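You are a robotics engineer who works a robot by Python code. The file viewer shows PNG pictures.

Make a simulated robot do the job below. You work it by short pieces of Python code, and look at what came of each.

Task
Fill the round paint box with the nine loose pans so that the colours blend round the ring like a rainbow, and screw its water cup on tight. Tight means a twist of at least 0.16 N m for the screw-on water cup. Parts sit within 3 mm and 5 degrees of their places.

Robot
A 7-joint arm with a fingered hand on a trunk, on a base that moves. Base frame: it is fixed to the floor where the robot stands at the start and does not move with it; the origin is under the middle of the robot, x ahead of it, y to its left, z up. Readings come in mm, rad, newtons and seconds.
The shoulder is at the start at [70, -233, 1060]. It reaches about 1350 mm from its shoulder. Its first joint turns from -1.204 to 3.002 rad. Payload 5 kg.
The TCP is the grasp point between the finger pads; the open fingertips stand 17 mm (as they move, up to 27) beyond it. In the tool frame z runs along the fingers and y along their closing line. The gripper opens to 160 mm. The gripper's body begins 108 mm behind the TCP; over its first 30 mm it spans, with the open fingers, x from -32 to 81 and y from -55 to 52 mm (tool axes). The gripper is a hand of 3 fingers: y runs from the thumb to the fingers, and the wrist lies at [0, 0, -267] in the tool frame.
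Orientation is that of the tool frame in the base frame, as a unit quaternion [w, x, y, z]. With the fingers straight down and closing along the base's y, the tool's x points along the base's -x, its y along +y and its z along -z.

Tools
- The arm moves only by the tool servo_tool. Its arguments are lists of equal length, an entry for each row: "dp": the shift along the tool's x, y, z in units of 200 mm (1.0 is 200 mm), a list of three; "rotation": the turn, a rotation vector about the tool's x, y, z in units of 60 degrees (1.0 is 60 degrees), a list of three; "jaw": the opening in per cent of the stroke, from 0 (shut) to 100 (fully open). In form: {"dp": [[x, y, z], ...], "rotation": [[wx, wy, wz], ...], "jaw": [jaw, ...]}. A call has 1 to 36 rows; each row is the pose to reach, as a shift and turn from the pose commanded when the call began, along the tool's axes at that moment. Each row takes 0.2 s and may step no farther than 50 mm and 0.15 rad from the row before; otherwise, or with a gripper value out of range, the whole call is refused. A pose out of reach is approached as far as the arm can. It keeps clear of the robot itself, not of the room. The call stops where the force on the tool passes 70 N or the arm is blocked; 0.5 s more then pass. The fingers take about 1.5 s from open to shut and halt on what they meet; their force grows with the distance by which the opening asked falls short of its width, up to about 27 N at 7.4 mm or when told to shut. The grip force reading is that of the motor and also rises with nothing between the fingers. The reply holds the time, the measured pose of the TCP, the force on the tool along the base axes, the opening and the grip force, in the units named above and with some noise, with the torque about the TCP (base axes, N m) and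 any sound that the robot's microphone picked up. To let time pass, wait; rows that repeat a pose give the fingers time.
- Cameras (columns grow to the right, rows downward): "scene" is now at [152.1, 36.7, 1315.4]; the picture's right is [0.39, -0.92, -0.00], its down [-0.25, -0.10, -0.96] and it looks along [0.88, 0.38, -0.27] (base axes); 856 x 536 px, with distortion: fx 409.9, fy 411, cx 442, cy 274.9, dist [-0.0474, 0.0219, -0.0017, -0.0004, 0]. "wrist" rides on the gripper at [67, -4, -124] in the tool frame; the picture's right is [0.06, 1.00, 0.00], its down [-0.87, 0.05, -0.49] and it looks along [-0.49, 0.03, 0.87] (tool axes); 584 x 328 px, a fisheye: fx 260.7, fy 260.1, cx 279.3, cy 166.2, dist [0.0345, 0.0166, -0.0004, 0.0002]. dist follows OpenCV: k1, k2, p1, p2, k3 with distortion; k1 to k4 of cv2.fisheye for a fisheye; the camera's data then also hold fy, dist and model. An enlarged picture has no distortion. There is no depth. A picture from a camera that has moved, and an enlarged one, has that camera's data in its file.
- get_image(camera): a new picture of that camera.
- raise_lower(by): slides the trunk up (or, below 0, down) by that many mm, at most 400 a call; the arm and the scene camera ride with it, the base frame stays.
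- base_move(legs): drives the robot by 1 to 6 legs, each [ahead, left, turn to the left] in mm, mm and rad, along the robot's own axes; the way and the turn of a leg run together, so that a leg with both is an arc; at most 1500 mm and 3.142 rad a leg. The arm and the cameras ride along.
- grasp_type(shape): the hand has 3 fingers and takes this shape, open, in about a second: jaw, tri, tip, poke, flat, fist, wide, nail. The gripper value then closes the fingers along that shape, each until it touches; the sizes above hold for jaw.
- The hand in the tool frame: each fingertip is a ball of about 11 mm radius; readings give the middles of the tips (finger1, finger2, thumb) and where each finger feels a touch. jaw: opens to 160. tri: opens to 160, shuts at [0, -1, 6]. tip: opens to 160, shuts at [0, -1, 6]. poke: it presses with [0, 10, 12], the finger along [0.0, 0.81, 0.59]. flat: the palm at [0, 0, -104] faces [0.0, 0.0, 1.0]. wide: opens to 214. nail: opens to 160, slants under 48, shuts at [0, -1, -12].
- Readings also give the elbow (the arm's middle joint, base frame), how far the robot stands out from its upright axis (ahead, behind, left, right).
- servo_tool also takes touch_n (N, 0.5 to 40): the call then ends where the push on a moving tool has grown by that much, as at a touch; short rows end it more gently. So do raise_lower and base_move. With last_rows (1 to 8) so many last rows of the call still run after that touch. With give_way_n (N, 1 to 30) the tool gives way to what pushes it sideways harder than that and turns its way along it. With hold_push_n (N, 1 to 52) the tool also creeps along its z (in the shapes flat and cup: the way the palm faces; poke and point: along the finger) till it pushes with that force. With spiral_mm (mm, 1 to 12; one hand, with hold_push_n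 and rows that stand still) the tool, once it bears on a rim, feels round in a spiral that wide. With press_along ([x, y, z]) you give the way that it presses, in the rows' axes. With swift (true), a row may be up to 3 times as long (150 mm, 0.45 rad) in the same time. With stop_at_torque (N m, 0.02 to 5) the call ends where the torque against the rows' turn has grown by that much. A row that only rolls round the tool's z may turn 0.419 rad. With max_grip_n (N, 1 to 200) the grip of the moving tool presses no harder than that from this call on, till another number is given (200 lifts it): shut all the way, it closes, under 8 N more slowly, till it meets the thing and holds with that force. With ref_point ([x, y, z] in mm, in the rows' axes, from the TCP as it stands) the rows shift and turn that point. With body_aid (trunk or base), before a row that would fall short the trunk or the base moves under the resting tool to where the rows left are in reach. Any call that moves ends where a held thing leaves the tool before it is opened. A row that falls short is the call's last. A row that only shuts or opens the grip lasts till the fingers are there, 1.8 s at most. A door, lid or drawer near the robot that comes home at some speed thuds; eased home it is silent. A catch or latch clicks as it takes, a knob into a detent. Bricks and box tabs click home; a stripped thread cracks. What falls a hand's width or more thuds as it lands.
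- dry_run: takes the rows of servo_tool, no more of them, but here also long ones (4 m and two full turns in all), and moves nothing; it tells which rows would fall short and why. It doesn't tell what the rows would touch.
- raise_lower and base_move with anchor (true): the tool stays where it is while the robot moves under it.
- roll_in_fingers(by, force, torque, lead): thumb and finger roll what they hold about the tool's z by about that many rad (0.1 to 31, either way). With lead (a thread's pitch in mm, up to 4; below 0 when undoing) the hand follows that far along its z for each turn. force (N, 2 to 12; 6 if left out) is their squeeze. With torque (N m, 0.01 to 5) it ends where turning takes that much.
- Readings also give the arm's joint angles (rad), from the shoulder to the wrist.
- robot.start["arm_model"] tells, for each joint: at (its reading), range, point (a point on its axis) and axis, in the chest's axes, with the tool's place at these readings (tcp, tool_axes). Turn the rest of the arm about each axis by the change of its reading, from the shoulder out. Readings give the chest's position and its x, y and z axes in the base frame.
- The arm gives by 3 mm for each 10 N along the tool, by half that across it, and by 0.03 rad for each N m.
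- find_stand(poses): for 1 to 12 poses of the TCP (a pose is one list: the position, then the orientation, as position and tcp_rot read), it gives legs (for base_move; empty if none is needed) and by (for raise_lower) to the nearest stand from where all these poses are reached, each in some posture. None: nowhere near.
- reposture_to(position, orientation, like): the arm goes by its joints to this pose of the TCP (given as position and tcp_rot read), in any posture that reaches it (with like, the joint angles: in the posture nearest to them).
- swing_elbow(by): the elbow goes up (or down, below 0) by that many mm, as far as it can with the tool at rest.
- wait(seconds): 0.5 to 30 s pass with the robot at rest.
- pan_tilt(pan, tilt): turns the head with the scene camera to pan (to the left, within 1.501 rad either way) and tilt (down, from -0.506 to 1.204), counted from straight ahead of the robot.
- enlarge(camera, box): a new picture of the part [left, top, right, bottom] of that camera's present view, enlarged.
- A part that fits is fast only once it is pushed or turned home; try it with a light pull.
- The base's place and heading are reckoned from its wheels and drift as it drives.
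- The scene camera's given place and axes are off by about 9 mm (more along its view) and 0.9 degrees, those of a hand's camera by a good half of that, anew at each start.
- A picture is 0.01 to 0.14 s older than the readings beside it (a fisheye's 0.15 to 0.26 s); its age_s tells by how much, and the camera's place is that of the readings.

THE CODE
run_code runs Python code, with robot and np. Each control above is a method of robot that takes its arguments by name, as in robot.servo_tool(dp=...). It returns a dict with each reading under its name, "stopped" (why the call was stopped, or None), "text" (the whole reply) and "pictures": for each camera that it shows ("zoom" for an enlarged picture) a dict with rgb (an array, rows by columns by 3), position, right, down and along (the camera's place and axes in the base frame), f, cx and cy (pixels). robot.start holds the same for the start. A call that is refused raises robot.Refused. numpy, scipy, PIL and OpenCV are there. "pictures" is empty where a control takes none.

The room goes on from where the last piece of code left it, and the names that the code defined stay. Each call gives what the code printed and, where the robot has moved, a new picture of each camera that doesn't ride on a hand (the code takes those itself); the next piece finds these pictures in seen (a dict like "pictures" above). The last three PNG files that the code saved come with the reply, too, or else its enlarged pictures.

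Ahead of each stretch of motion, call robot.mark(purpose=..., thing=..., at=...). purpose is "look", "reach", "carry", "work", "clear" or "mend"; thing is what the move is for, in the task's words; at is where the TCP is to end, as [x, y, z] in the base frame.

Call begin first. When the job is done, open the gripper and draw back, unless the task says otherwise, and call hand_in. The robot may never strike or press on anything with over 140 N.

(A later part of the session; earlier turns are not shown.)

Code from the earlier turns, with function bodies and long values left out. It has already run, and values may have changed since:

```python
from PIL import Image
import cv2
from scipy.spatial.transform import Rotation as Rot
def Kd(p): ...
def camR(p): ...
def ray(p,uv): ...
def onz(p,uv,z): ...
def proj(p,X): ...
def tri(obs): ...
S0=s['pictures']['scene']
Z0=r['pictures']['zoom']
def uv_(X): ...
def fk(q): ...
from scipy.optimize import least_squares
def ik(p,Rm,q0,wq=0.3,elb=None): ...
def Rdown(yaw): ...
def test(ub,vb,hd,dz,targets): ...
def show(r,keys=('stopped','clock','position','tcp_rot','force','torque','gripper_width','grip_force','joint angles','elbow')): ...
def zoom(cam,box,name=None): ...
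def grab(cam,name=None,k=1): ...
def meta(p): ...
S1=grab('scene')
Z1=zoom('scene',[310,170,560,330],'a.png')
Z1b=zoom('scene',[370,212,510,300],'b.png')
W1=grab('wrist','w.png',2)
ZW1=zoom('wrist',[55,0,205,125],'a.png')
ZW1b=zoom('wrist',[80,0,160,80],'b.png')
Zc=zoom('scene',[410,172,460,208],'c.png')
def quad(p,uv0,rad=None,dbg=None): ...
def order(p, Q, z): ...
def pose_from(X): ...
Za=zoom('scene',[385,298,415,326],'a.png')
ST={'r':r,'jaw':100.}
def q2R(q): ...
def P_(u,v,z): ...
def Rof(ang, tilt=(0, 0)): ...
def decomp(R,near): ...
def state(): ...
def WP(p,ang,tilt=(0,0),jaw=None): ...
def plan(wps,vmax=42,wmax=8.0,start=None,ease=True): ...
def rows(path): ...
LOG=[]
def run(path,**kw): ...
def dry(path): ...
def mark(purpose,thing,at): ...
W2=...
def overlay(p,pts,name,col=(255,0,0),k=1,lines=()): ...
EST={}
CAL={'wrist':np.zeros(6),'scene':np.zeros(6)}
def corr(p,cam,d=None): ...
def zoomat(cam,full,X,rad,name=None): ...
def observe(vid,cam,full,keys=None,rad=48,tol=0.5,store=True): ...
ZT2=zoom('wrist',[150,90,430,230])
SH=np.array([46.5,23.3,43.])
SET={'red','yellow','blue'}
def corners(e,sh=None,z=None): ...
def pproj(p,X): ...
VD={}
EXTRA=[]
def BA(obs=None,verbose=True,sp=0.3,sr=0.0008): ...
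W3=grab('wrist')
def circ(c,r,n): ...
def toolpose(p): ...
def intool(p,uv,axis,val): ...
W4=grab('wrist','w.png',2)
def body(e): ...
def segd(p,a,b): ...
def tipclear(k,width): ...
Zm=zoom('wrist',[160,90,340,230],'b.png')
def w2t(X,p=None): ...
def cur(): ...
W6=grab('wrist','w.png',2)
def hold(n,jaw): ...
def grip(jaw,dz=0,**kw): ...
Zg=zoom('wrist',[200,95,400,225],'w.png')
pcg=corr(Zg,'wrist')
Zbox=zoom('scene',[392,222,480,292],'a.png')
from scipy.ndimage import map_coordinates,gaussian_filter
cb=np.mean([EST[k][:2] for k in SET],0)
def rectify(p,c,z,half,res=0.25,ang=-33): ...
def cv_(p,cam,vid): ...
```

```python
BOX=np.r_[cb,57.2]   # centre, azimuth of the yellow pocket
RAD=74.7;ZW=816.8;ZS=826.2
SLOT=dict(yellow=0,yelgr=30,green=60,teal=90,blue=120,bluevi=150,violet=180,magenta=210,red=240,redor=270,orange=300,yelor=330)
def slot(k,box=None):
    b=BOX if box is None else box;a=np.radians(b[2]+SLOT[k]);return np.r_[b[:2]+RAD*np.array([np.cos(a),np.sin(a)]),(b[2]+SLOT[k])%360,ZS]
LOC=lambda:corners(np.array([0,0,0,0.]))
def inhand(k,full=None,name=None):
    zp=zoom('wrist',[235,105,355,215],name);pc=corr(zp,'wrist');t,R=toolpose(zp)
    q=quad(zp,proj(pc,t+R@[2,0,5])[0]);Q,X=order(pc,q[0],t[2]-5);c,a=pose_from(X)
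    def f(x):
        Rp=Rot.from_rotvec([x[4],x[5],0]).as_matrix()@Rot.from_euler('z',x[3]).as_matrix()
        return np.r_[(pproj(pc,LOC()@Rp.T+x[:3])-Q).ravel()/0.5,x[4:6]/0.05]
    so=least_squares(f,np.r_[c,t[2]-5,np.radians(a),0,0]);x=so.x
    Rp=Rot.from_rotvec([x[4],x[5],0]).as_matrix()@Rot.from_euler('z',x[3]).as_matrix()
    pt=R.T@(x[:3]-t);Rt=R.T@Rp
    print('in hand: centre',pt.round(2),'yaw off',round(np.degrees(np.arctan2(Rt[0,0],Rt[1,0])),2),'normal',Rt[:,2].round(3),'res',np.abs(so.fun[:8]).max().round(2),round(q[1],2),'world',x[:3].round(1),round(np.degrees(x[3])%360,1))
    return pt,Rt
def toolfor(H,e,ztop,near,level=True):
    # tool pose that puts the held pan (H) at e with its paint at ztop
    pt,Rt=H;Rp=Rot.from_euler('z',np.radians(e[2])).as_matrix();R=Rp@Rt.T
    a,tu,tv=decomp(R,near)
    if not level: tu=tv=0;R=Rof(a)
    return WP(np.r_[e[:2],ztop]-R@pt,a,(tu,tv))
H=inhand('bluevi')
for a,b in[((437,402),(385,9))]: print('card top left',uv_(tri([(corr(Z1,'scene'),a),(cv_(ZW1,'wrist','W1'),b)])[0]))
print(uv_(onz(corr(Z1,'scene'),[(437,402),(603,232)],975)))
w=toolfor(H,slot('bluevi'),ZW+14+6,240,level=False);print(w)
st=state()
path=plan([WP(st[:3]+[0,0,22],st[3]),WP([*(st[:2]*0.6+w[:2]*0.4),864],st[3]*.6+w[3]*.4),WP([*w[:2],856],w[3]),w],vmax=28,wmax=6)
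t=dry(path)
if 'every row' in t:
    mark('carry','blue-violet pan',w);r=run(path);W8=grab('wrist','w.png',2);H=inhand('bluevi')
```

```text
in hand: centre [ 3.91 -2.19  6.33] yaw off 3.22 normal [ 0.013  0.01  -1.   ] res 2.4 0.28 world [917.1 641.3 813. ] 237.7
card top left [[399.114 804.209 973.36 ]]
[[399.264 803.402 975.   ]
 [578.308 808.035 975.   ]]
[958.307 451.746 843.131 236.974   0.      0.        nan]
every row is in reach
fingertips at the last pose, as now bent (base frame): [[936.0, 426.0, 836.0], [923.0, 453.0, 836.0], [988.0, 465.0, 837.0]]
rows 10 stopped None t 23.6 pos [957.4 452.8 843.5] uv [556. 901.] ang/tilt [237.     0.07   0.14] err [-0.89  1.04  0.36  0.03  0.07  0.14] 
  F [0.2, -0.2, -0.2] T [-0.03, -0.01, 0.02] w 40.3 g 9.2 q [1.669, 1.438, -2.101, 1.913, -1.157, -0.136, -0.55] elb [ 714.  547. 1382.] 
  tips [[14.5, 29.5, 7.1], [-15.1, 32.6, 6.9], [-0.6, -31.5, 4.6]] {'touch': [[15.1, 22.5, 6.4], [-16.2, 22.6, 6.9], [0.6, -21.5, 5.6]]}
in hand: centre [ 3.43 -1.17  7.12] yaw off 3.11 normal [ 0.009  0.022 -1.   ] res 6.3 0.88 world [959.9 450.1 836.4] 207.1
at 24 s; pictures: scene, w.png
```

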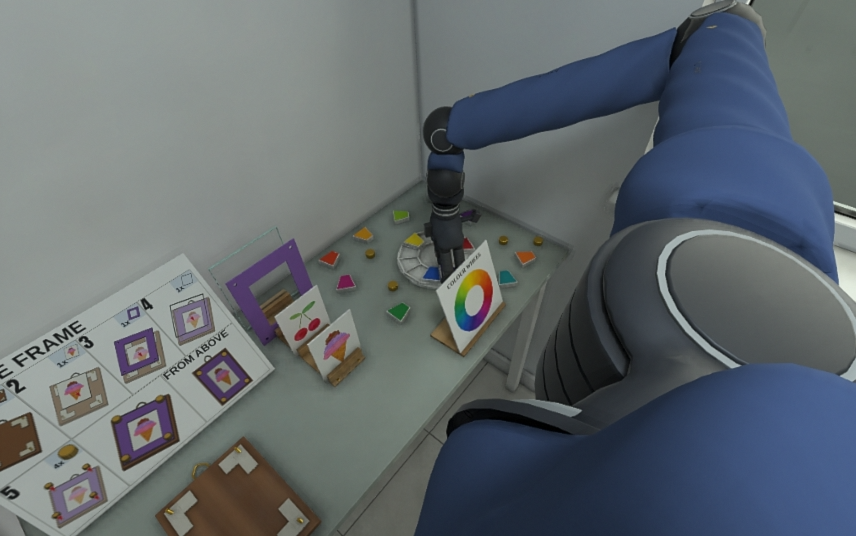

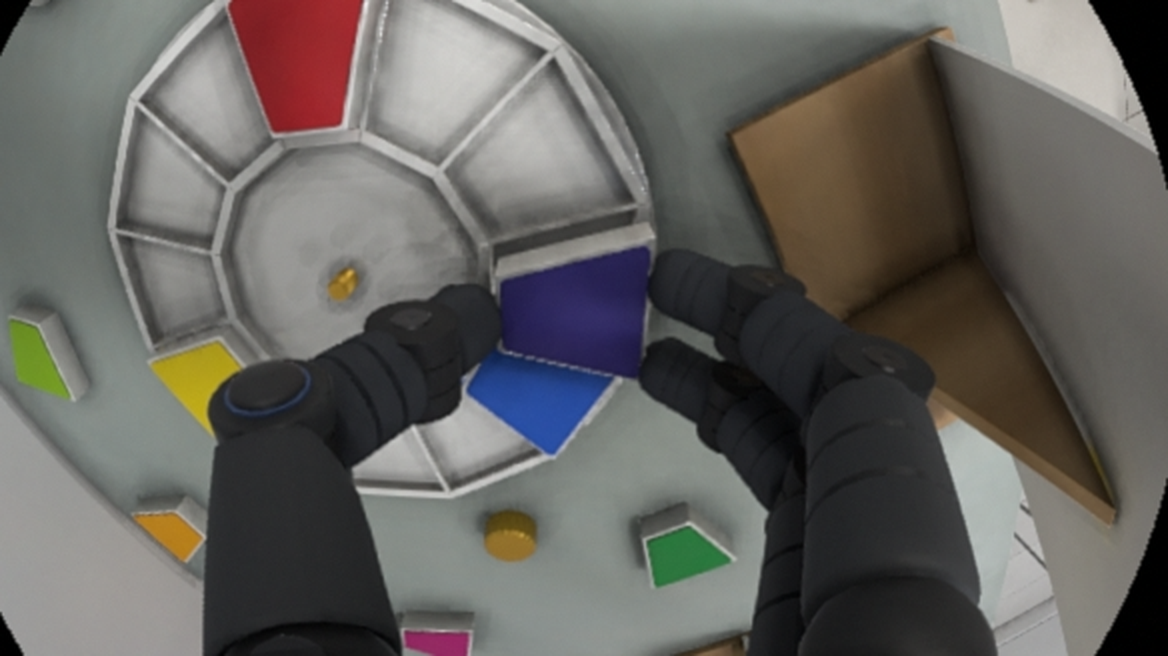

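```python
AP=[47.8,51.6,97.5,101.3];DT=1.0
def boxlines(b=None,z=None,ap=None):
    b=BOX if b is None else b;z=ZW if z is None else z;ap=AP if ap is None else ap;L=[];c15=np.cos(np.pi/12)
    an=np.radians(b[2]+15+30*np.arange(12))
    for a in (ap[0],ap[3]): L.append(np.c_[b[0]+a/c15*np.cos(an),b[1]+a/c15*np.sin(an),np.full(12,z)])
    t15=np.tan(np.pi/12)
    for i in range(12):
        a=np.radians(b[2]+30*i);m=(ap[1]+ap[2])/2
        L.append(corners(np.r_[b[0]+m*np.cos(a),b[1]+m*np.sin(a),np.degrees(a),z],[2*(ap[2]*t15-DT/c15),2*(ap[1]*t15-DT/c15),ap[2]-ap[1]]))
    return L
def heldpts(H,p,sh=None,dz=0):
    t,R=toolpose(p);return (corners(np.array([0,0,0,dz*1.]),sh)@H[1].T+H[0])@R.T+t
ZB8=zoom('wrist',[110,10,350,250]);pc=corr(ZB8,'wrist')
overlay(pc,[],'a.png',k=2,lines=boxlines()+[heldpts(H,ZB8)]+[corners(slot(k)) for k in SET])
zp=zoom('wrist',[235,105,355,215]);overlay(corr(zp,'wrist'),[],'b.png',k=2,lines=[heldpts(H,zp)])
```

```text
at 24 s; pictures: a.png, b.png
```

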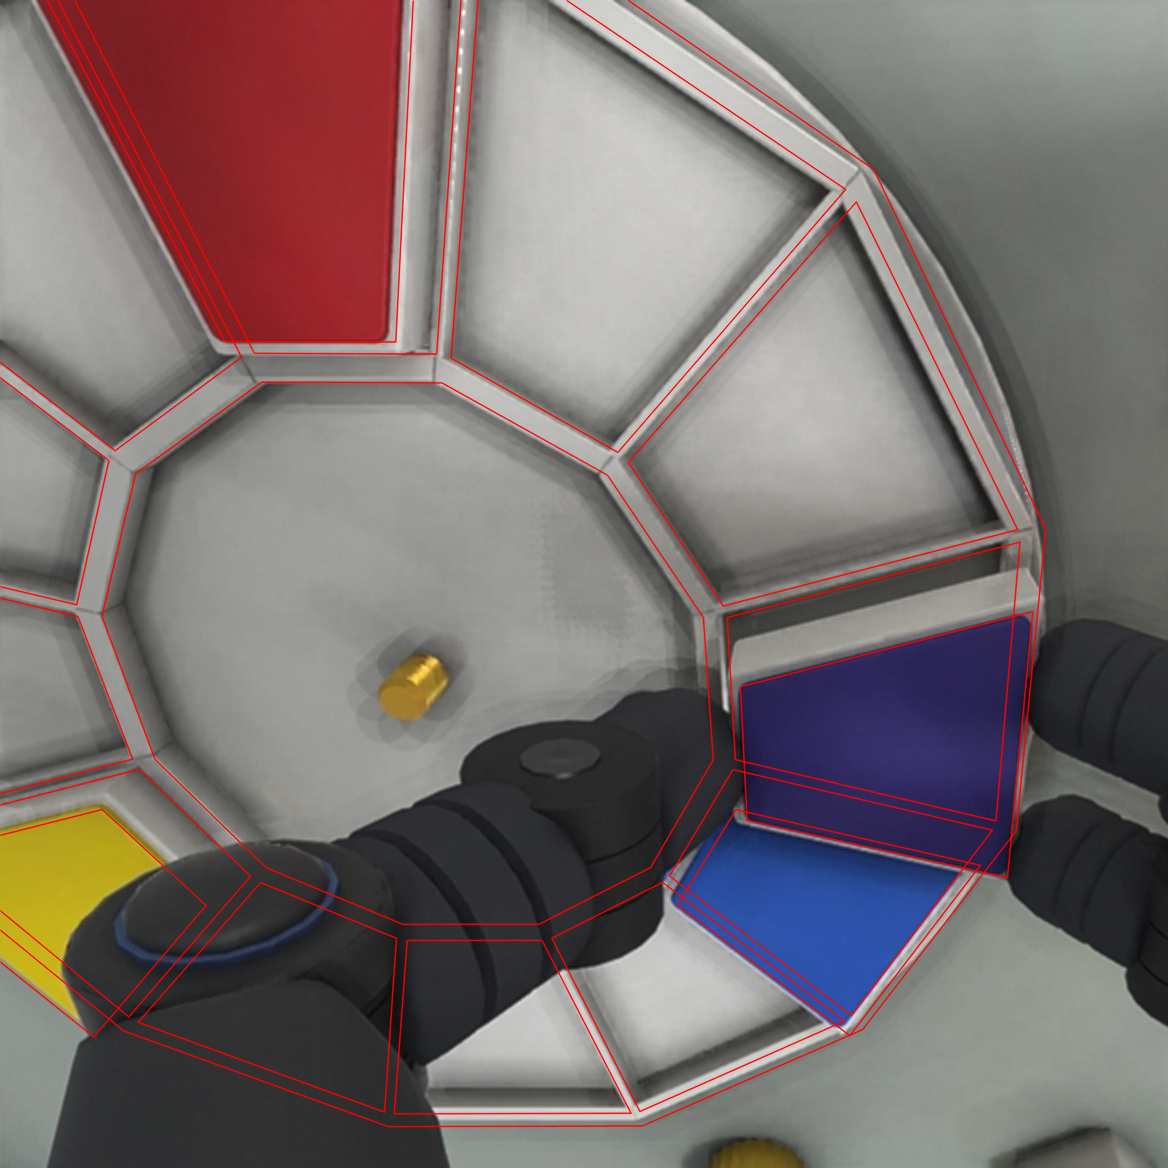

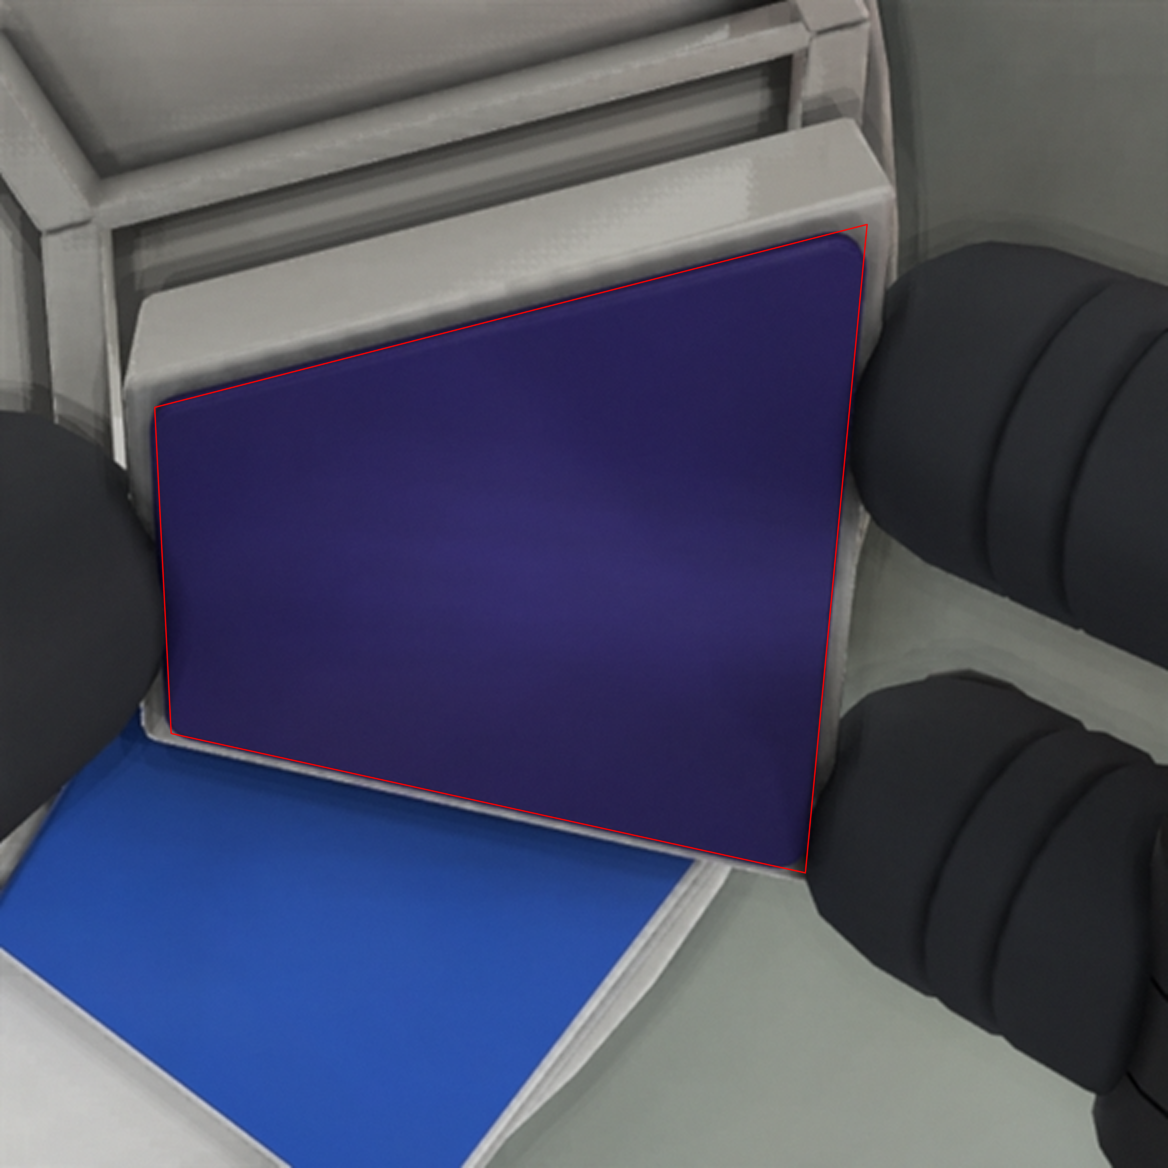

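```python
HP=0.9  # paint height over the pan's body
def edge_samples(poly,n=9,lo=0.12,hi=0.88):
    out=[]
    for i in range(len(poly)):
        for s_ in np.linspace(lo,hi,n):out.append((i,s_))
    return out
def paint_sil(C,up,campos):
    # 4 silhouette segments of the paint block with top corners C (ccw)
    segs=[]
    for i in range(4):
        a,b=C[i],C[(i+1)%4];no=np.cross(b-a,up)
        dz=-HP*up if no@(campos-a)>0 else 0*up
        segs.append((a+dz,b+dz))
    return segs
def paint_edges(zp,pc,C,win=2.5,n=14,up=np.array([0,0,1.]),masks=()):
    img=gaussian_filter(zp['rgb'].astype(float),(0.7,0.7,0));Hh,Ww=img.shape[:2];ch=img-img.mean(2,keepdims=True)
    cen=pproj(pc,C.mean(0)[None])[0];sc=pc['f']/((C.mean(0)-pc['position'])@pc['along']);out=[]
    for i,(a,b) in enumerate(paint_sil(C,up,pc['position'])):
        ua,ub=pproj(pc,np.array([a,b]));d=(ub-ua)/np.linalg.norm(ub-ua);nn=np.array([-d[1],d[0]])
        if nn@(ua-cen)<0:nn=-nn
        for s_ in np.linspace(0.12,0.88,n):
            u0=ua+s_*(ub-ua);ts=np.arange(-win*sc-3,win*sc+3,0.25);P=u0+ts[:,None]*nn
            if P.min()<1 or P[:,0].max()>Ww-2 or P[:,1].max()>Hh-2:continue
            if any(cv2.pointPolygonTest(m,tuple(map(float,u0)),True)>-2 for m in masks):continue
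            c=np.stack([map_coordinates(ch[...,j],P.T[::-1],order=1) for j in range(3)],1);L=map_coordinates(img.mean(2),P.T[::-1],order=1)
            c0=c[:6].mean(0)
            if np.linalg.norm(c0)<15:continue
            t=c@c0/(c0@c0);j=np.argmax(t<0.5)
            if j<6:continue
            jo=min(len(t)-1,j+max(6,int(0.6*sc*4)))
            if L[j:jo+1].max()<72 or t[j:jo+1].min()>0.35:continue   # must end on the white rim, not on a finger
            tt=ts[j-1]+0.25*(t[j-1]-0.5)/(t[j-1]-t[j]);out.append((i,u0+tt*nn))
    return out
def seg_res(pc,segs,pts):
    out=np.zeros(len(pts));U2=[pproj(pc,np.array(s_)) for s_ in segs]
    for j,(i,u) in enumerate(pts):
        ua,ub=U2[i];d=(ub-ua)/np.linalg.norm(ub-ua);out[j]=d[0]*(u-ua)[1]-d[1]*(u-ua)[0]
    return out
def wall_segs(b,z,ap,dt):
    S=[];t15=np.tan(np.pi/12);c15=np.cos(np.pi/12)
    for i in range(12):
        a=np.radians(b[2]+30*i);o=np.array([np.cos(a),np.sin(a),0]);t=np.array([-o[1],o[0],0]);c=np.r_[b[:2],z]
        for j,sg in zip(range(4),(1,-1,1,-1)):   # sg: side of the top face, along o
            h=ap[j]*t15-3;S.append((c+ap[j]*o-h*t,c+ap[j]*o+h*t,sg*o))
        a+=np.pi/12;o=np.array([np.cos(a),np.sin(a),0]);t=np.array([-o[1],o[0],0])
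        for sg in(1,-1):S.append((c+(ap[1]/c15+3)*o+sg*dt*t,c+(ap[2]/c15-3)*o+sg*dt*t,-sg*t))
    return S
def hullof(pc,X): return cv2.convexHull(pproj(pc,X).astype(np.float32))
def panhull(pc,C,up=np.array([0,0,1.]),hgt=14):
    c=C.mean(0);B=c+(C-c)*1.1;return hullof(pc,np.vstack([B,B-hgt*up]))
def wall_edges(zp,pc,b,z,win,masks):
    g=gaussian_filter(zp['rgb'].astype(float).mean(2),0.8);Hh,Ww=g.shape;dark=cv2.dilate((g<62).astype(np.uint8),np.ones((7,7)));out=[]
    for i,(a,bb,ins) in enumerate(wall_segs(b,z,AP,DT)):
        if (a-pc['position'])@pc['along']<30 or (bb-pc['position'])@pc['along']<30:continue
        if ins@(pc['position']-a)<-8 and i%6>=4: pass
        for s_ in np.linspace(0.05,0.95,8):
            X=a+s_*(bb-a);u0,u1,u2=pproj(pc,np.array([X,X+ins,X+(bb-a)/np.linalg.norm(bb-a)]))
            d=(u2-u0)/np.linalg.norm(u2-u0);nn=np.array([-d[1],d[0]]);sc=nn@(u1-u0)
            if sc<0:nn,sc=-nn,-sc
            ts=np.arange(-win*sc-1,win*sc+1,0.25);P=u0+ts[:,None]*nn
            if P.min()<4 or P[:,0].max()>Ww-5 or P[:,1].max()>Hh-5:continue
            if any(cv2.pointPolygonTest(m,tuple(map(float,u0)),True)>-3 for m in masks):continue
            pr=np.mean([map_coordinates(g,(P+k_*d).T[::-1],order=1) for k_ in(-2,0,2)],0)
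            if pr.max()<95:continue
            gr=np.gradient(pr,0.25);j=np.argmax(gr)
            if j<2 or j>len(gr)-3 or gr[j]<5:continue
            w_=np.clip(gr[max(0,j-6):j+7]-0.6*gr[j],0,None);tt=(w_@ts[max(0,j-6):j+7])/w_.sum()
            out.append((i,u0+tt*nn,min(gr[j]/15,1)/sc))
    return out
PLACED={k:np.zeros(3) for k in SET}   # pose of each seated pan relative to its pocket (radial, tangential, deg)
def seated(k,b=None,z=None):
    e=slot(k,b);a=np.radians(e[2]);d=PLACED[k];e[:2]+=d[0]*np.array([np.cos(a),np.sin(a)])+d[1]*np.array([-np.sin(a),np.cos(a)]);e[2]+=d[2]
    if z is not None:e[3]=z
    return e
def boxfit(zp,cam='wrist',extra_masks=(),dims=False,b0=None,quiet=False):
    global AP,DT
    pc=corr(zp,cam);x=np.r_[BOX if b0 is None else b0,ZW]
    for win in(2.2,1.3,0.8,0.7):
        masks=[panhull(pc,corners(seated(k,x[:3])),hgt=9) for k in PLACED if (corners(seated(k,x[:3]))-pc['position']).dot(pc['along']).min()>30]+list(extra_masks)
        E=wall_edges(zp,pc,x[:3],x[3],win,masks);pts=[e[:2] for e in E];wt=np.array([e[2] for e in E])
        def f(y):
            ap=AP if len(y)==4 else [y[4],y[5],y[6],AP[3]];dt=DT if len(y)==4 else y[7]
            return np.r_[seg_res(pc,[s_[:2] for s_ in wall_segs(y[:3],y[3],ap,dt)],pts)*wt/0.15,(y[3]-ZW)/2]
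        so=least_squares(f,x,loss='cauchy',f_scale=1.5);x=so.x
    if not quiet:print('box',x.round(2),'vs',(x-np.r_[BOX,ZW]).round(2),'n',len(E),'mad',round(np.median(abs(so.fun))*0.15,3))
    if dims:
        so=least_squares(f,np.r_[x,AP[:3],DT],loss='cauchy',f_scale=1.5);print('dims',so.x.round(2),np.median(abs(so.fun))*0.15)
    return x
def heldfit(zp,H,free=False,zprior=None,quiet=False):
    pc=corr(zp,'wrist');t,R=toolpose(zp);Rp=R@H[1];a=np.arctan2(Rp[1,0],Rp[0,0]);x=np.r_[t+R@H[0],a,0,0]
    def mk(y):
        Rp=Rot.from_rotvec([y[4],y[5],0]).as_matrix()@Rot.from_euler('z',y[3]).as_matrix();return LOC()@Rp.T+y[:3],Rp
    for win in(4,2,1.2):
        C,Rp=mk(x);E=paint_edges(zp,pc,C,win,up=Rp[:,2]);sc=pc['f']/145
        def f(y):
            C,Rp=mk(y);return np.r_[seg_res(pc,paint_sil(C,Rp[:,2],pc['position']),E)/sc/0.08,y[4:6]/0.01]
        so=least_squares(f,x,loss='soft_l1',f_scale=1.5);x=so.x
    C,Rp=mk(x);pt=R.T@(x[:3]-t);Rt=R.T@Rp
    if not quiet:print('held: tool',pt.round(2),'yaw off',round(np.degrees(np.arctan2(Rt[0,0],Rt[1,0])),2),'tilt',np.degrees(x[4:6]).round(2),'n',np.bincount([e[0] for e in E]),'rms',round(np.std(so.fun[:-2])*0.08,3),'world',x[:3].round(2),round(np.degrees(x[3])%360,2))
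    return (pt,Rt),np.r_[x[:2],np.degrees(x[3])%360,x[2]]
def flatfit(zp,e,cam='wrist',size=False,masks=(),wins=(4,2,1.2),freez=False):
    pc=corr(zp,cam);x=np.array(e[:4],float);sc=pc['f']/((np.r_[e[:2],e[3]]-pc['position'])@pc['along']);up=np.array([0,0,1.])
    for win in wins:
        E=paint_edges(zp,pc,corners(x),win,masks=masks)
        if len(E)<12:return None,0,9
        def f(y):return np.r_[seg_res(pc,paint_sil(corners(y[:4],y[4:] if len(y)>4 else None),up,pc['position']),E)/sc/0.08,(y[3]-e[3])/(3 if freez else 0.01)]
        so=least_squares(f,x,loss='soft_l1',f_scale=1.5);x=so.x
    if size:
        so=least_squares(f,np.r_[x,SH],loss='soft_l1');print('size',so.x[4:].round(2))
    return x,np.bincount([e_[0] for e_ in E],minlength=4),np.std(so.fun[:-1])*0.08
bx=boxfit(ZB8,extra_masks=[panhull(corr(ZB8,'wrist'),heldpts(H,ZB8))],dims=True)
print(boxfit(Zbox,'scene',dims=True));print(boxfit(ZW1b,'wrist',dims=True,b0=BOX+[-1.5,2,0]))
H2,e=heldfit(zp,H);H1,e1=heldfit(Zg,H)
print(flatfit(Zg,np.r_[e1[:3],814.],size=True))
print(flatfit(Zm,EST['bluevi'],size=True))
for k in SET: print(k,flatfit(Zbox,slot(k),'scene',size=True),slot(k))
print(flatfit(Za,EST['green'],'scene',size=True))
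```

```text
box [1029.69  484.08   57.29  814.96] vs [ 1.36  0.87  0.09 -1.84] n 232 mad 0.114
dims [1029.7   483.93   57.27  815.15   47.55   51.57   97.34    0.98] 0.07908542519618007
box [1027.39  483.08   57.28  817.14] vs [-0.95 -0.13  0.08  0.34] n 370 mad 0.069
dims [1026.84  483.01   57.28  817.69   47.69   51.58   97.41    0.96] 0.05842136327413523
[1027.387  483.078   57.275  817.136]
box [1026.2   486.2    57.31  814.75] vs [-2.13  2.99  0.11 -2.05] n 436 mad 0.119
dims [1025.65  486.55   57.31  815.73   47.62   51.6    97.29    1.02] 0.10566975950873128
[1026.201  486.203   57.309  814.752]
held: tool [ 3.75 -1.37  6.02] yaw off 3.05 tilt [-0.36 -1.02] n [ 6 14  2 14] rms 0.017 world [960.18 449.9  837.46] 207.05
held: tool [ 3.55 -2.23  6.63] yaw off 3.47 tilt [-0.35 -0.09] n [ 4 14  3 14] rms 0.023 world [916.82 641.55 812.71] 237.98
size [44.14 22.16 41.01]
(array([917.267, 641.06 , 237.966, 813.994]), array([ 5, 14,  4, 14]), np.float64(0.02865830402936911))
size [44.62 22.33 41.52]
(array([913.002, 639.019, 241.433, 813.972]), array([12, 14, 14, 14]), np.float64(0.019655323567369886))
size [44.22 22.22 41.43]
yellow (array([1068.632,  546.005,   57.233,  826.199]), array([14, 14, 14, 14]), np.float64(0.02053202649068147)) [1068.8  546.    57.2  826.2]
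size [44.39 22.28 41.18]
red (array([1062.551,  416.823,  297.255,  826.199]), array([14, 14, 14, 14]), np.float64(0.031268690217756655)) [1062.48   416.771  297.2    826.2  ]
size [44.33 22.23 41.36]
blue (array([953.842, 486.887, 177.243, 826.199]), array([14, 14, 14, 14]), np.float64(0.019984101461770435)) [953.724 486.859 177.2   826.2  ]
size [44.57 22.41 41.42]
(array([840.564, 552.623, 145.156, 813.971]), array([14, 14, 14, 14]), np.float64(0.012985329467182435))
at 24 s; pictures: none, as the robot has not moved
```

```python
AP=[47.6,51.6,97.35,101.3];SH[:]=[44.35,22.25,41.3];ZW=817.0
def measure(k,H,name=None):
    zb=zoom('wrist',[110,10,350,250]);zp=zoom('wrist',[235,105,355,215])
    H,e=heldfit(zp,H);pc=corr(zb,'wrist')
    bx=boxfit(zb,extra_masks=[panhull(pc,heldpts(H,zb))])
    sl=slot(k,bx[:3]);a=np.radians(sl[2]);d=sl[:2]-e[:2]
    dyaw=(sl[2]-e[2]+180)%360-180;gap=e[3]-14-bx[3]
    print('to go: radial %.2f tangential %.2f yaw %.2f ; pan bottom over wall tops %.2f'%(d@[np.cos(a),np.sin(a)],d@[-np.sin(a),np.cos(a)],dyaw,gap))
    if name:overlay(pc,[],name,k=2,lines=boxlines(bx[:3],bx[3])+[heldpts(H,zb)])
    return H,e,bx,sl,gap,dyaw
def shifted(m,dz,jaw=None,tilt=None):
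    H,e,bx,sl,gap,dyaw=m;st=state();ang=st[3]+dyaw;tl=st[4:6] if tilt is None else tilt
    p=np.r_[sl[:2],e[3]+dz]-Rof(ang,tl)@H[0];return WP(p,ang,tl,jaw)
m=measure('bluevi',H2);H=m[0]
pc=corr(ZB8,'wrist')
for k in('red','blue'):print(k,flatfit(ZB8,seated(k,m[2][:3],m[2][3]+9),masks=[panhull(pc,heldpts(H,ZB8))],wins=(1.5,1,1),freez=True),seated(k,m[2][:3]))
path=plan([shifted(m,-(m[4]-2.0))],vmax=4,ease=False);r=run(path)
m=measure('bluevi',H,'a.png');H=m[0]
```

```text
held: tool [ 4.01 -1.41  5.56] yaw off 3.03 tilt [ 0.03 -0.9 ] n [ 6 14  2 14] rms 0.016 world [960.32 449.69 837.93] 207.03
box [1029.69  483.97   57.28  815.12] vs [ 1.35  0.76  0.08 -1.88] n 230 mad 0.083
to go: radial -2.66 tangential 1.33 yaw 0.25 ; pan bottom over wall tops 8.81
red (array([1064.149,  417.998,  297.373,  824.734]), array([ 0, 13, 14, 13]), np.float64(0.014069117113821812)) [1063.925  417.575  297.28   826.2  ]
blue (array([955.087, 488.092, 177.114, 824.63 ]), array([14,  0,  7, 14]), np.float64(0.021605905012241626)) [955.071 487.511 177.28  826.2  ]
rows 2 stopped None t 24.5 pos [960.8 451.8 837. ] uv [560. 902.] ang/tilt [236.94   0.05  -0.01] err [ 0.41 -1.03  0.29 -0.31 -0.01 -0.16] 
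  F [0.6, -0.2, -0.2] T [-0.02, 0.02, 0.01] w 40.3 g 8.9 q [1.656, 1.433, -2.103, 1.899, -1.141, -0.136, -0.56] elb [ 709.  548. 1382.] 
  tips [[14.5, 29.5, 7.1], [-15.1, 32.6, 6.9], [-0.6, -31.5, 4.6]] {'touch': [[15.4, 21.5, 5.8], [-16.0, 22.5, 8.0], [-0.2, -21.8, 5.6]]}
held: tool [ 3.97 -1.4   5.58] yaw off 3.01 tilt [ 0.14 -0.99] n [ 8 14  3 14] rms 0.017 world [963.67 448.72 831.37] 206.95
box [1029.39  482.82   57.19  816.75] vs [ 1.06 -0.39 -0.01 -0.25] n 203 mad 0.063
to go: radial 0.66 tangential -0.30 yaw 0.25 ; pan bottom over wall tops 0.62
at 24 s; pictures: scene, a.png
```

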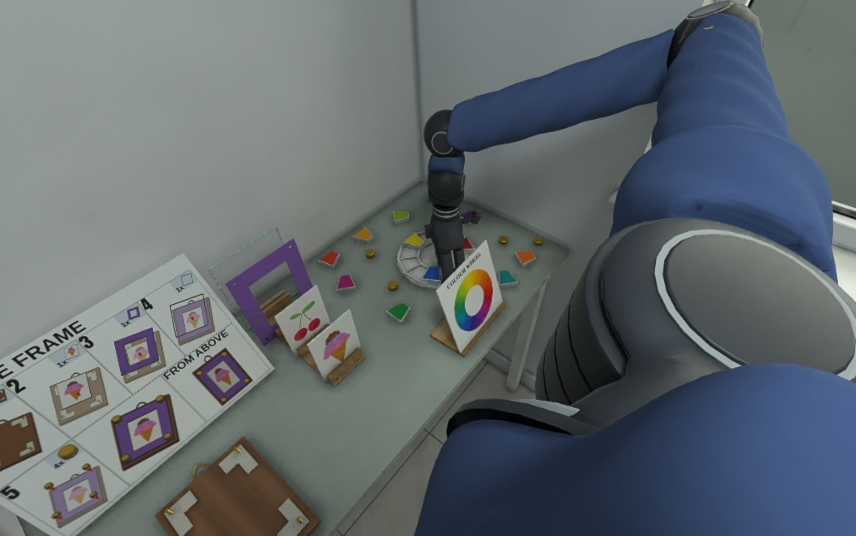

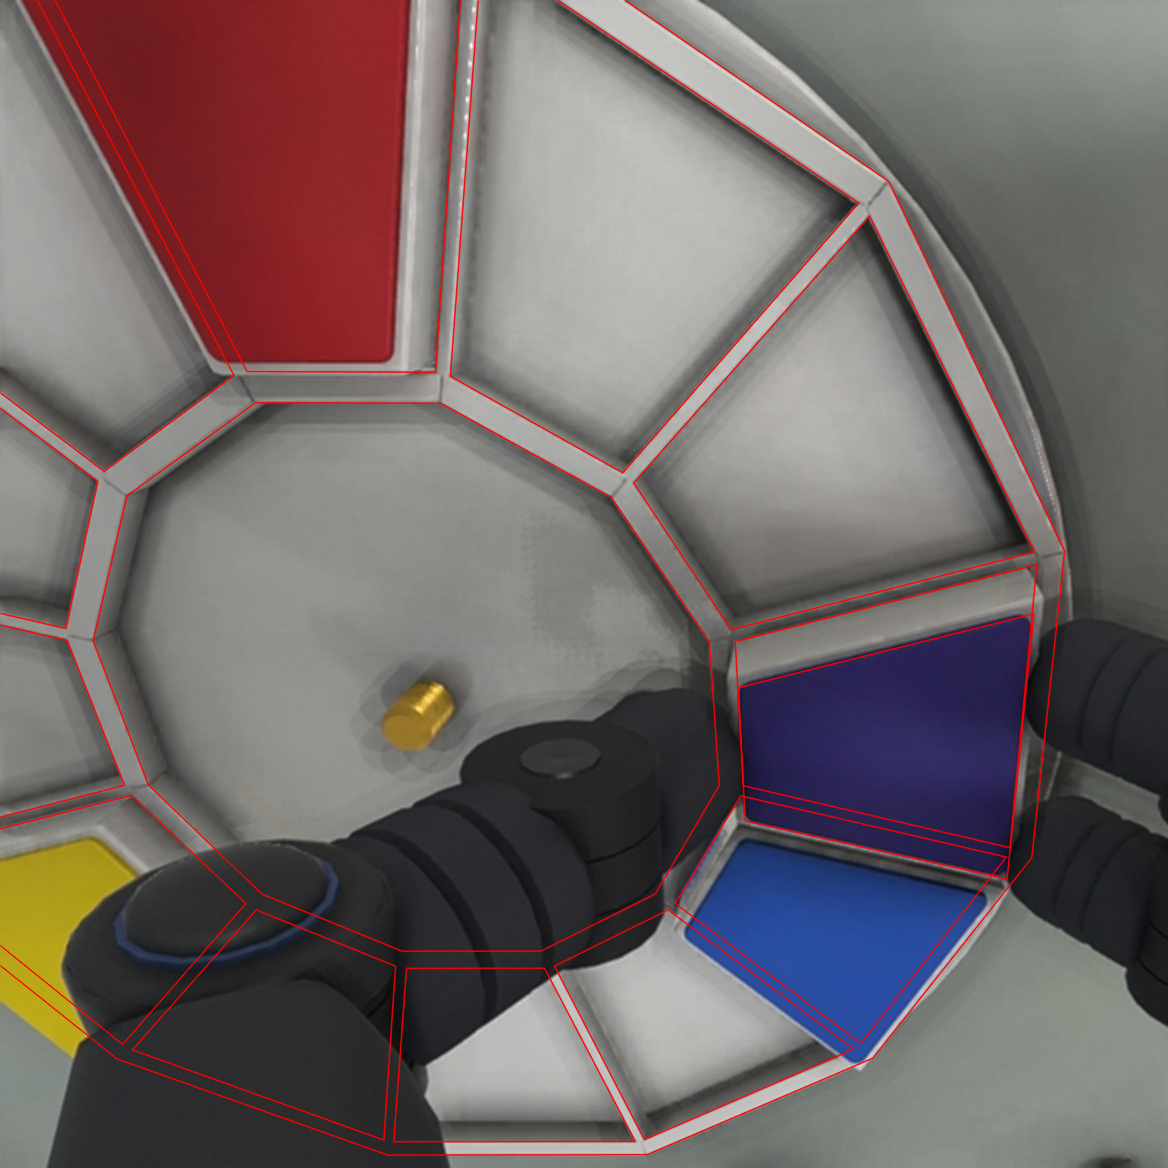

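```python
w0=shifted(m,-0.2);w1=shifted(m,-(m[4]+5.2))
st=state();w0[6]=w1[6]=0
path=np.vstack([w0[None],plan([w1],vmax=1.2,start=w0,ease=False)])
r=run(path,touch_n=2.5)
m=measure('bluevi',H,'a.png')
```

```text
rows 6 stopped stopped in row 5: the force on the tool changed by as much as was asked; the commanded pose now lies on the row's line, as far along as the tool got t 26.0 pos [958.7 450.9 834.3] uv [558. 900.] ang/tilt [236.99   0.11   0.06] err [-1.3  -0.83  3.15 -0.2   0.06  0.07] 
  F [-0.8, -0.8, -0.1] T [-0.04, 0.05, -0.02] w 39.4 g 9.2 q [1.651, 1.431, -2.103, 1.899, -1.136, -0.138, -0.56] elb [ 713.  550. 1383.] 
  tips [[15.3, 29.6, 6.0], [-15.7, 31.2, 6.4], [-0.6, -31.5, 4.6]] {'touch': [[15.4, 22.2, 7.3], [-15.8, 23.5, 8.2], [-0.3, -22.3, 4.9]]}
held: tool [ 3.99 -1.88  5.86] yaw off 2.9 tilt [-0.45  0.18] n [ 7 14  3 14] rms 0.013 world [962.07 448.02 828.42] 206.89
box [1028.44  481.78   57.24  816.07] vs [ 0.1  -1.43  0.04 -0.93] n 205 mad 0.066
to go: radial 0.24 tangential 0.35 yaw 0.35 ; pan bottom over wall tops -1.66
at 26 s; pictures: scene, a.png
```

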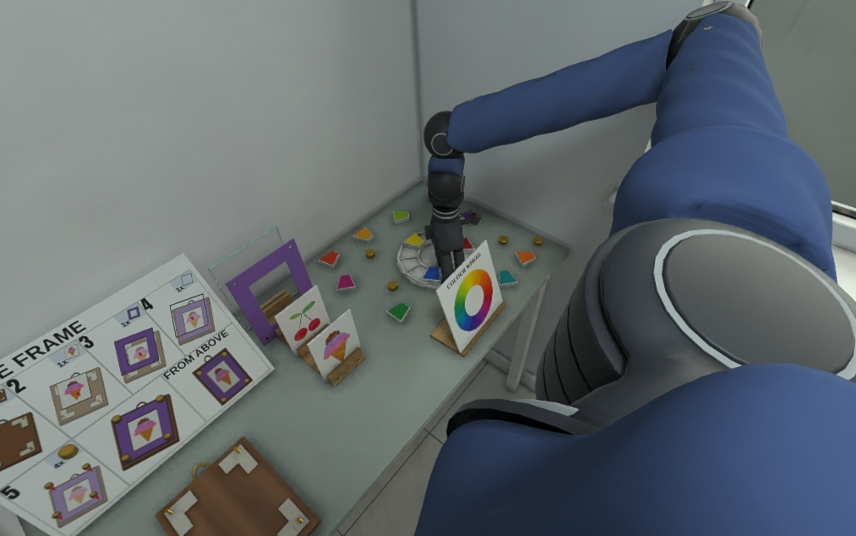

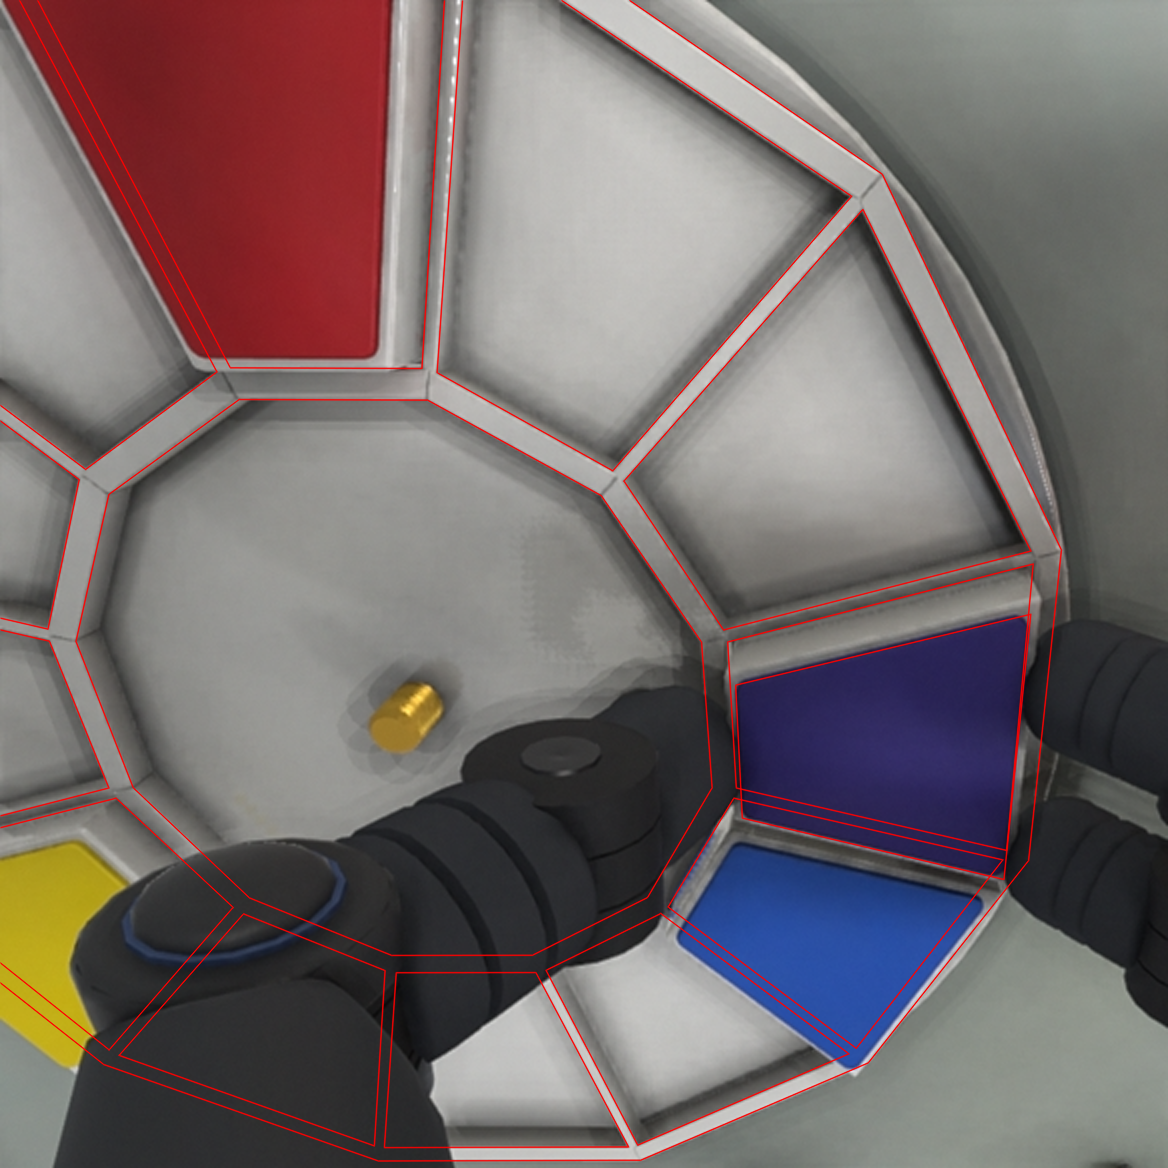

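```python
def checkseat(k,name=None,store=True):
    zb=zoom('wrist',[110,10,350,250]);zp=zoom('wrist',[230,95,355,220]);pc=corr(zb,'wrist')
    bx=boxfit(zb,extra_masks=[panhull(pc,corners(slot(k)),hgt=9)],quiet=True)
    t,R=toolpose(zp);sl=slot(k,bx[:3]);Rp=Rot.from_euler('z',np.radians(sl[2])).as_matrix()
    H_,e=heldfit(zp,(R.T@(np.r_[sl[:2],bx[3]+9.5]-t),R.T@Rp));a=np.radians(sl[2]);d=e[:2]-sl[:2]
    rel=np.array([d@[np.cos(a),np.sin(a)],d@[-np.sin(a),np.cos(a)],(e[2]-sl[2]+180)%360-180])
    print(k,'seat offset',rel.round(2),'paint over walls %.2f (seated: 9.4)'%(e[3]-bx[3]),'box',bx.round(1))
    if name:Image.fromarray(zb['rgb']).save(name)
    if store:PLACED[k]=rel
    return e[3]-bx[3]
mark('clear','blue-violet pan',cur()[0]+[0,0,25])
r=grip(33,dz=-0.5);checkseat('bluevi','a.png')
```

```text
{'stopped': None, 'clock': 27.1, 'position': [959.3, 452.6, 833.5], 'force': [-0.1, -0.5, 0.0], 'torque': [0.0, -0.01, -0.03], 'gripper_width': 51.8, 'grip_force': 0.1, 'fingertips': [[15.4, 37.6, 6.4], [-14.7, 37.1, 5.8], [-0.3, -38.9, 5.7]], 'touch': None}
held: tool [ 4.3  -2.02  7.92] yaw off 2.41 tilt [0.02 0.25] n [14 14 14 14] rms 0.018 world [962.5  447.84 826.04] 206.38
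bluevi seat offset [-0.55 -0.08 -0.84] paint over walls 10.15 (seated: 9.4) box [1028.5  481.7   57.2  815.9]
at 27 s; pictures: scene, a.png
```

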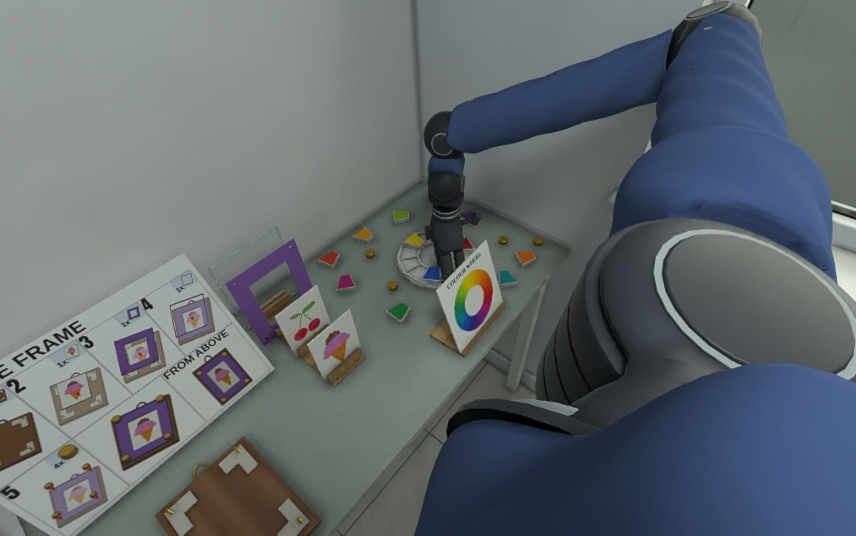

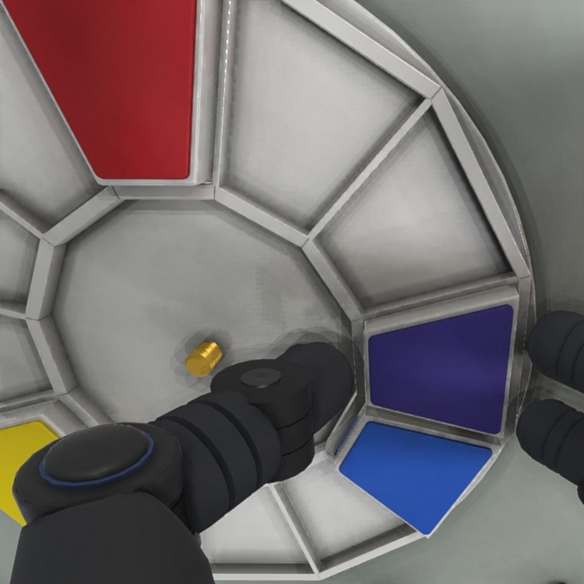

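```python
cS=corr(S1,'scene');c1=cv_(W1,'wrist','W1');c2=cv_(W2,'wrist','W2');c3=cv_(W3,'wrist','W3');c4=cv_(W4,'wrist','W4');cT2=cv_(ZT2,'wrist','W2')
def T3(n,ob):
    X,e=tri(ob);print(n,uv_(X).round(),np.round(e,1));return uv_(X)[0]
matT=T3('mat top',[(cS,(296,238)),(c1,(195,107)),(cT2,(259,455))])
matB=T3('mat bottom',[(cT2,(265,289)),(c3,(220.5,199)),(c4,(203,242))])
glT=T3('glass top',[(cS,(279,226)),(c1,(196.5,134)),(cT2,(191,503))])
glB=T3('glass bottom',[(cT2,(216,330)),(c1,(216,113))])
chT=T3('cherry',[(cS,(317,284)),(c1,(214.5,62.5))]);icT=T3('ice',[(cS,(351,308)),(c1,(215,15.5))])
c8=corr(W8,'wrist')
print('card base',uv_(onz(c8,[(364.5,66.5),(474,14.5)],806)).round(),uv_(onz(corr(Z1,'scene'),[(667,446)],810)).round())
print('card bottom right',uv_(onz(c8,[(465,20)],806)).round(),uv_(onz(corr(Z1,'scene'),[(657,439)],812)).round())
print('card top right',T3('ctr',[(corr(Z1,'scene'),(603,232)),(corr(Z0,'scene'),(479,101))]),T3('ctl',[(corr(Z1,'scene'),(437,402)),(corr(Z0,'scene'),(247,168))]))
Zw=zoom('scene',[395,140,470,215],'a.png');Zw2=zoom('scene',[485,205,585,290],'b.png')
```

```text
mat top [[ 304. 1105. 1012.]] [2.7 1.2 1.7]
mat bottom [[ 303. 1101.  804.]] [1.1 1.7 1. ]
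glass top [[ 305. 1165. 1012.]] [2.9 1.3 1.8]
glass bottom [[ 306. 1176.  804.]] [8. 8.]
cherry [[ 276. 1024.  949.]] [0. 0.]
ice [[276. 923. 948.]] [0.5 0.5]
card base [[579. 832. 806.]
 [580. 740. 806.]] [[575. 736. 810.]]
card bottom right [[579. 749. 806.]] [[575. 744. 812.]]
ctr [[567. 803. 984.]] [2.2 2.2]
ctl [[392. 799. 982.]] [2.3 2.3]
card top right [566.744 802.867 984.102] [392.1   799.391 981.852]
at 27 s; pictures: a.png, b.png
```

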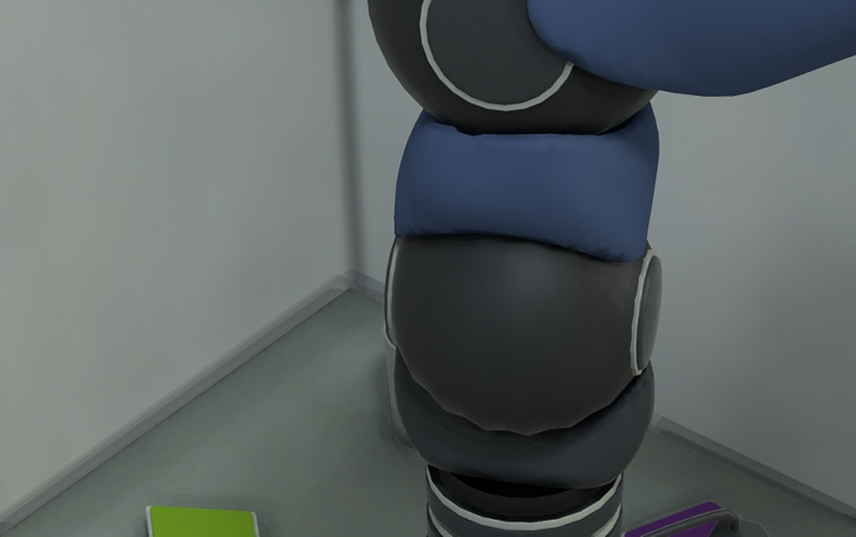

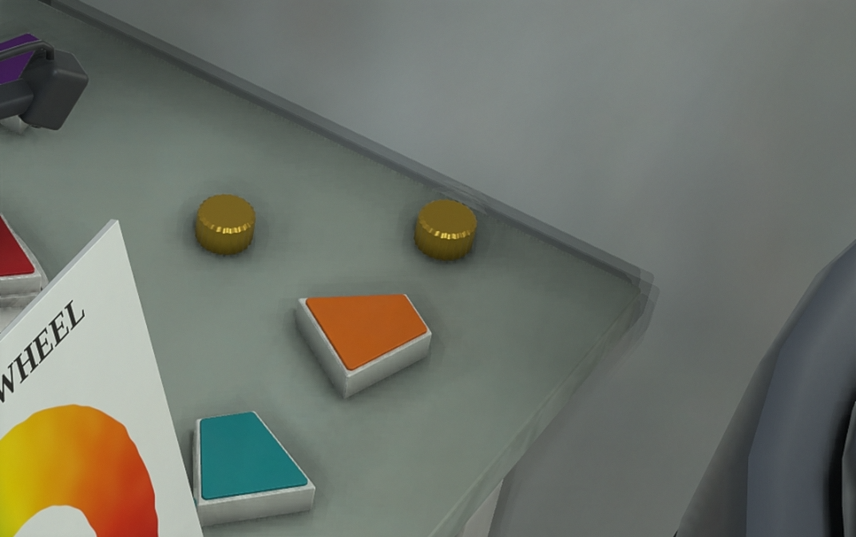

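```python
def darkline(p,rows_,x0,hw,vertical=True):
    g=gaussian_filter(p['rgb'].astype(float).mean(2),1.2);out=[]
    for y,xc in zip(rows_,x0):
        xc=int(xc);pr=g[y,xc-hw:xc+hw+1] if vertical else g[xc-hw:xc+hw+1,y]
        out.append((xc-hw+np.argmin(pr),y) if vertical else (y,xc-hw+np.argmin(pr)))
    return out
L=[]
for n,p,pts in[('Zw',corr(Zw,'scene'),darkline(Zw,[20,100,200],[343,347,352],20)),('Zc',corr(Zc,'scene'),darkline(Zc,[10,60],[249,251],15)),('ZW1',cv_(ZW1,'wrist','W1'),darkline(ZW1,[5,60,120,150],[570,551,529,518],6,False)),('W2',c2,darkline(W2,[10,16,24],[24,24,23],4,False)),('Z0',corr(Z0,'scene'),darkline(Z0,[5,40],[471,472],8))]:
    d=ray(p,pts);o=uv_(p['position'])[0];du=uv_(d);az=np.degrees(np.arctan2(du[:,1],du[:,0]));print(n,pts,o.round(),az.round(2));L.append((o[:2],np.radians(az.mean())))
for sel in([0,2],[0,3],[1,2],[0,1,2,3]):
    A=[[-np.sin(L[i][1]),np.cos(L[i][1])] for i in sel];b=[np.dot(a,L[i][0]) for a,i in zip(A,sel)];print(sel,np.linalg.lstsq(A,b,rcond=None)[0])
print('table corner',uv_(onz(corr(Zc,'scene'),(240,113),800)),uv_(onz(corr(Zw,'scene'),(352,288),800)),uv_(onz(corr(Zw2,'scene'),[(640,282),(100,35)],800)))
im=np.hstack([cv2.resize(ZW1['rgb'][440:584,0:260],None,fx=3,fy=3,interpolation=cv2.INTER_CUBIC),cv2.resize(W2['rgb'][0:72,0:100],None,fx=6,fy=6,interpolation=cv2.INTER_CUBIC)]);Image.fromarray(im).save('a.png')
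Image.fromarray(cv2.resize(S0['rgb'][430:536,380:560],None,fx=5,fy=5,interpolation=cv2.INTER_CUBIC)).save('b.png')
```

```text
Zw [(np.int64(343), 20), (np.int64(347), 100), (np.int64(353), 200)] [   8.  477. 1587.] [41.69 41.69 41.67]
Zc [(np.int64(247), 10), (np.int64(248), 60)] [   4.  478. 1585.] [41.48 41.5 ]
ZW1 [(5, np.int64(573)), (60, np.int64(553)), (120, np.int64(531)), (150, np.int64(520))] [ 143.  960. 1510.] [21.08 21.08 21.07 21.07]
W2 [(10, np.int64(24)), (16, np.int64(24)), (24, np.int64(23))] [ 454.  953. 1220.] [34.75 34.88 34.82]
Z0 [(np.int64(471), 5), (np.int64(472), 40)] [ 110.  115. 1313.] [56.84 56.82]
[0, 2] [ 863.105 1237.588]
[0, 3] [ 861.423 1236.09 ]
[1, 2] [ 862.673 1237.422]
[0, 1, 2, 3] [ 862.937 1237.437]
table corner [[ 849.307 1228.869  800.   ]] [[ 849.553 1228.583  800.   ]] [[847.855 702.248 800.   ]
 [844.293 982.148 800.   ]]
at 27 s; pictures: a.png, b.png
```

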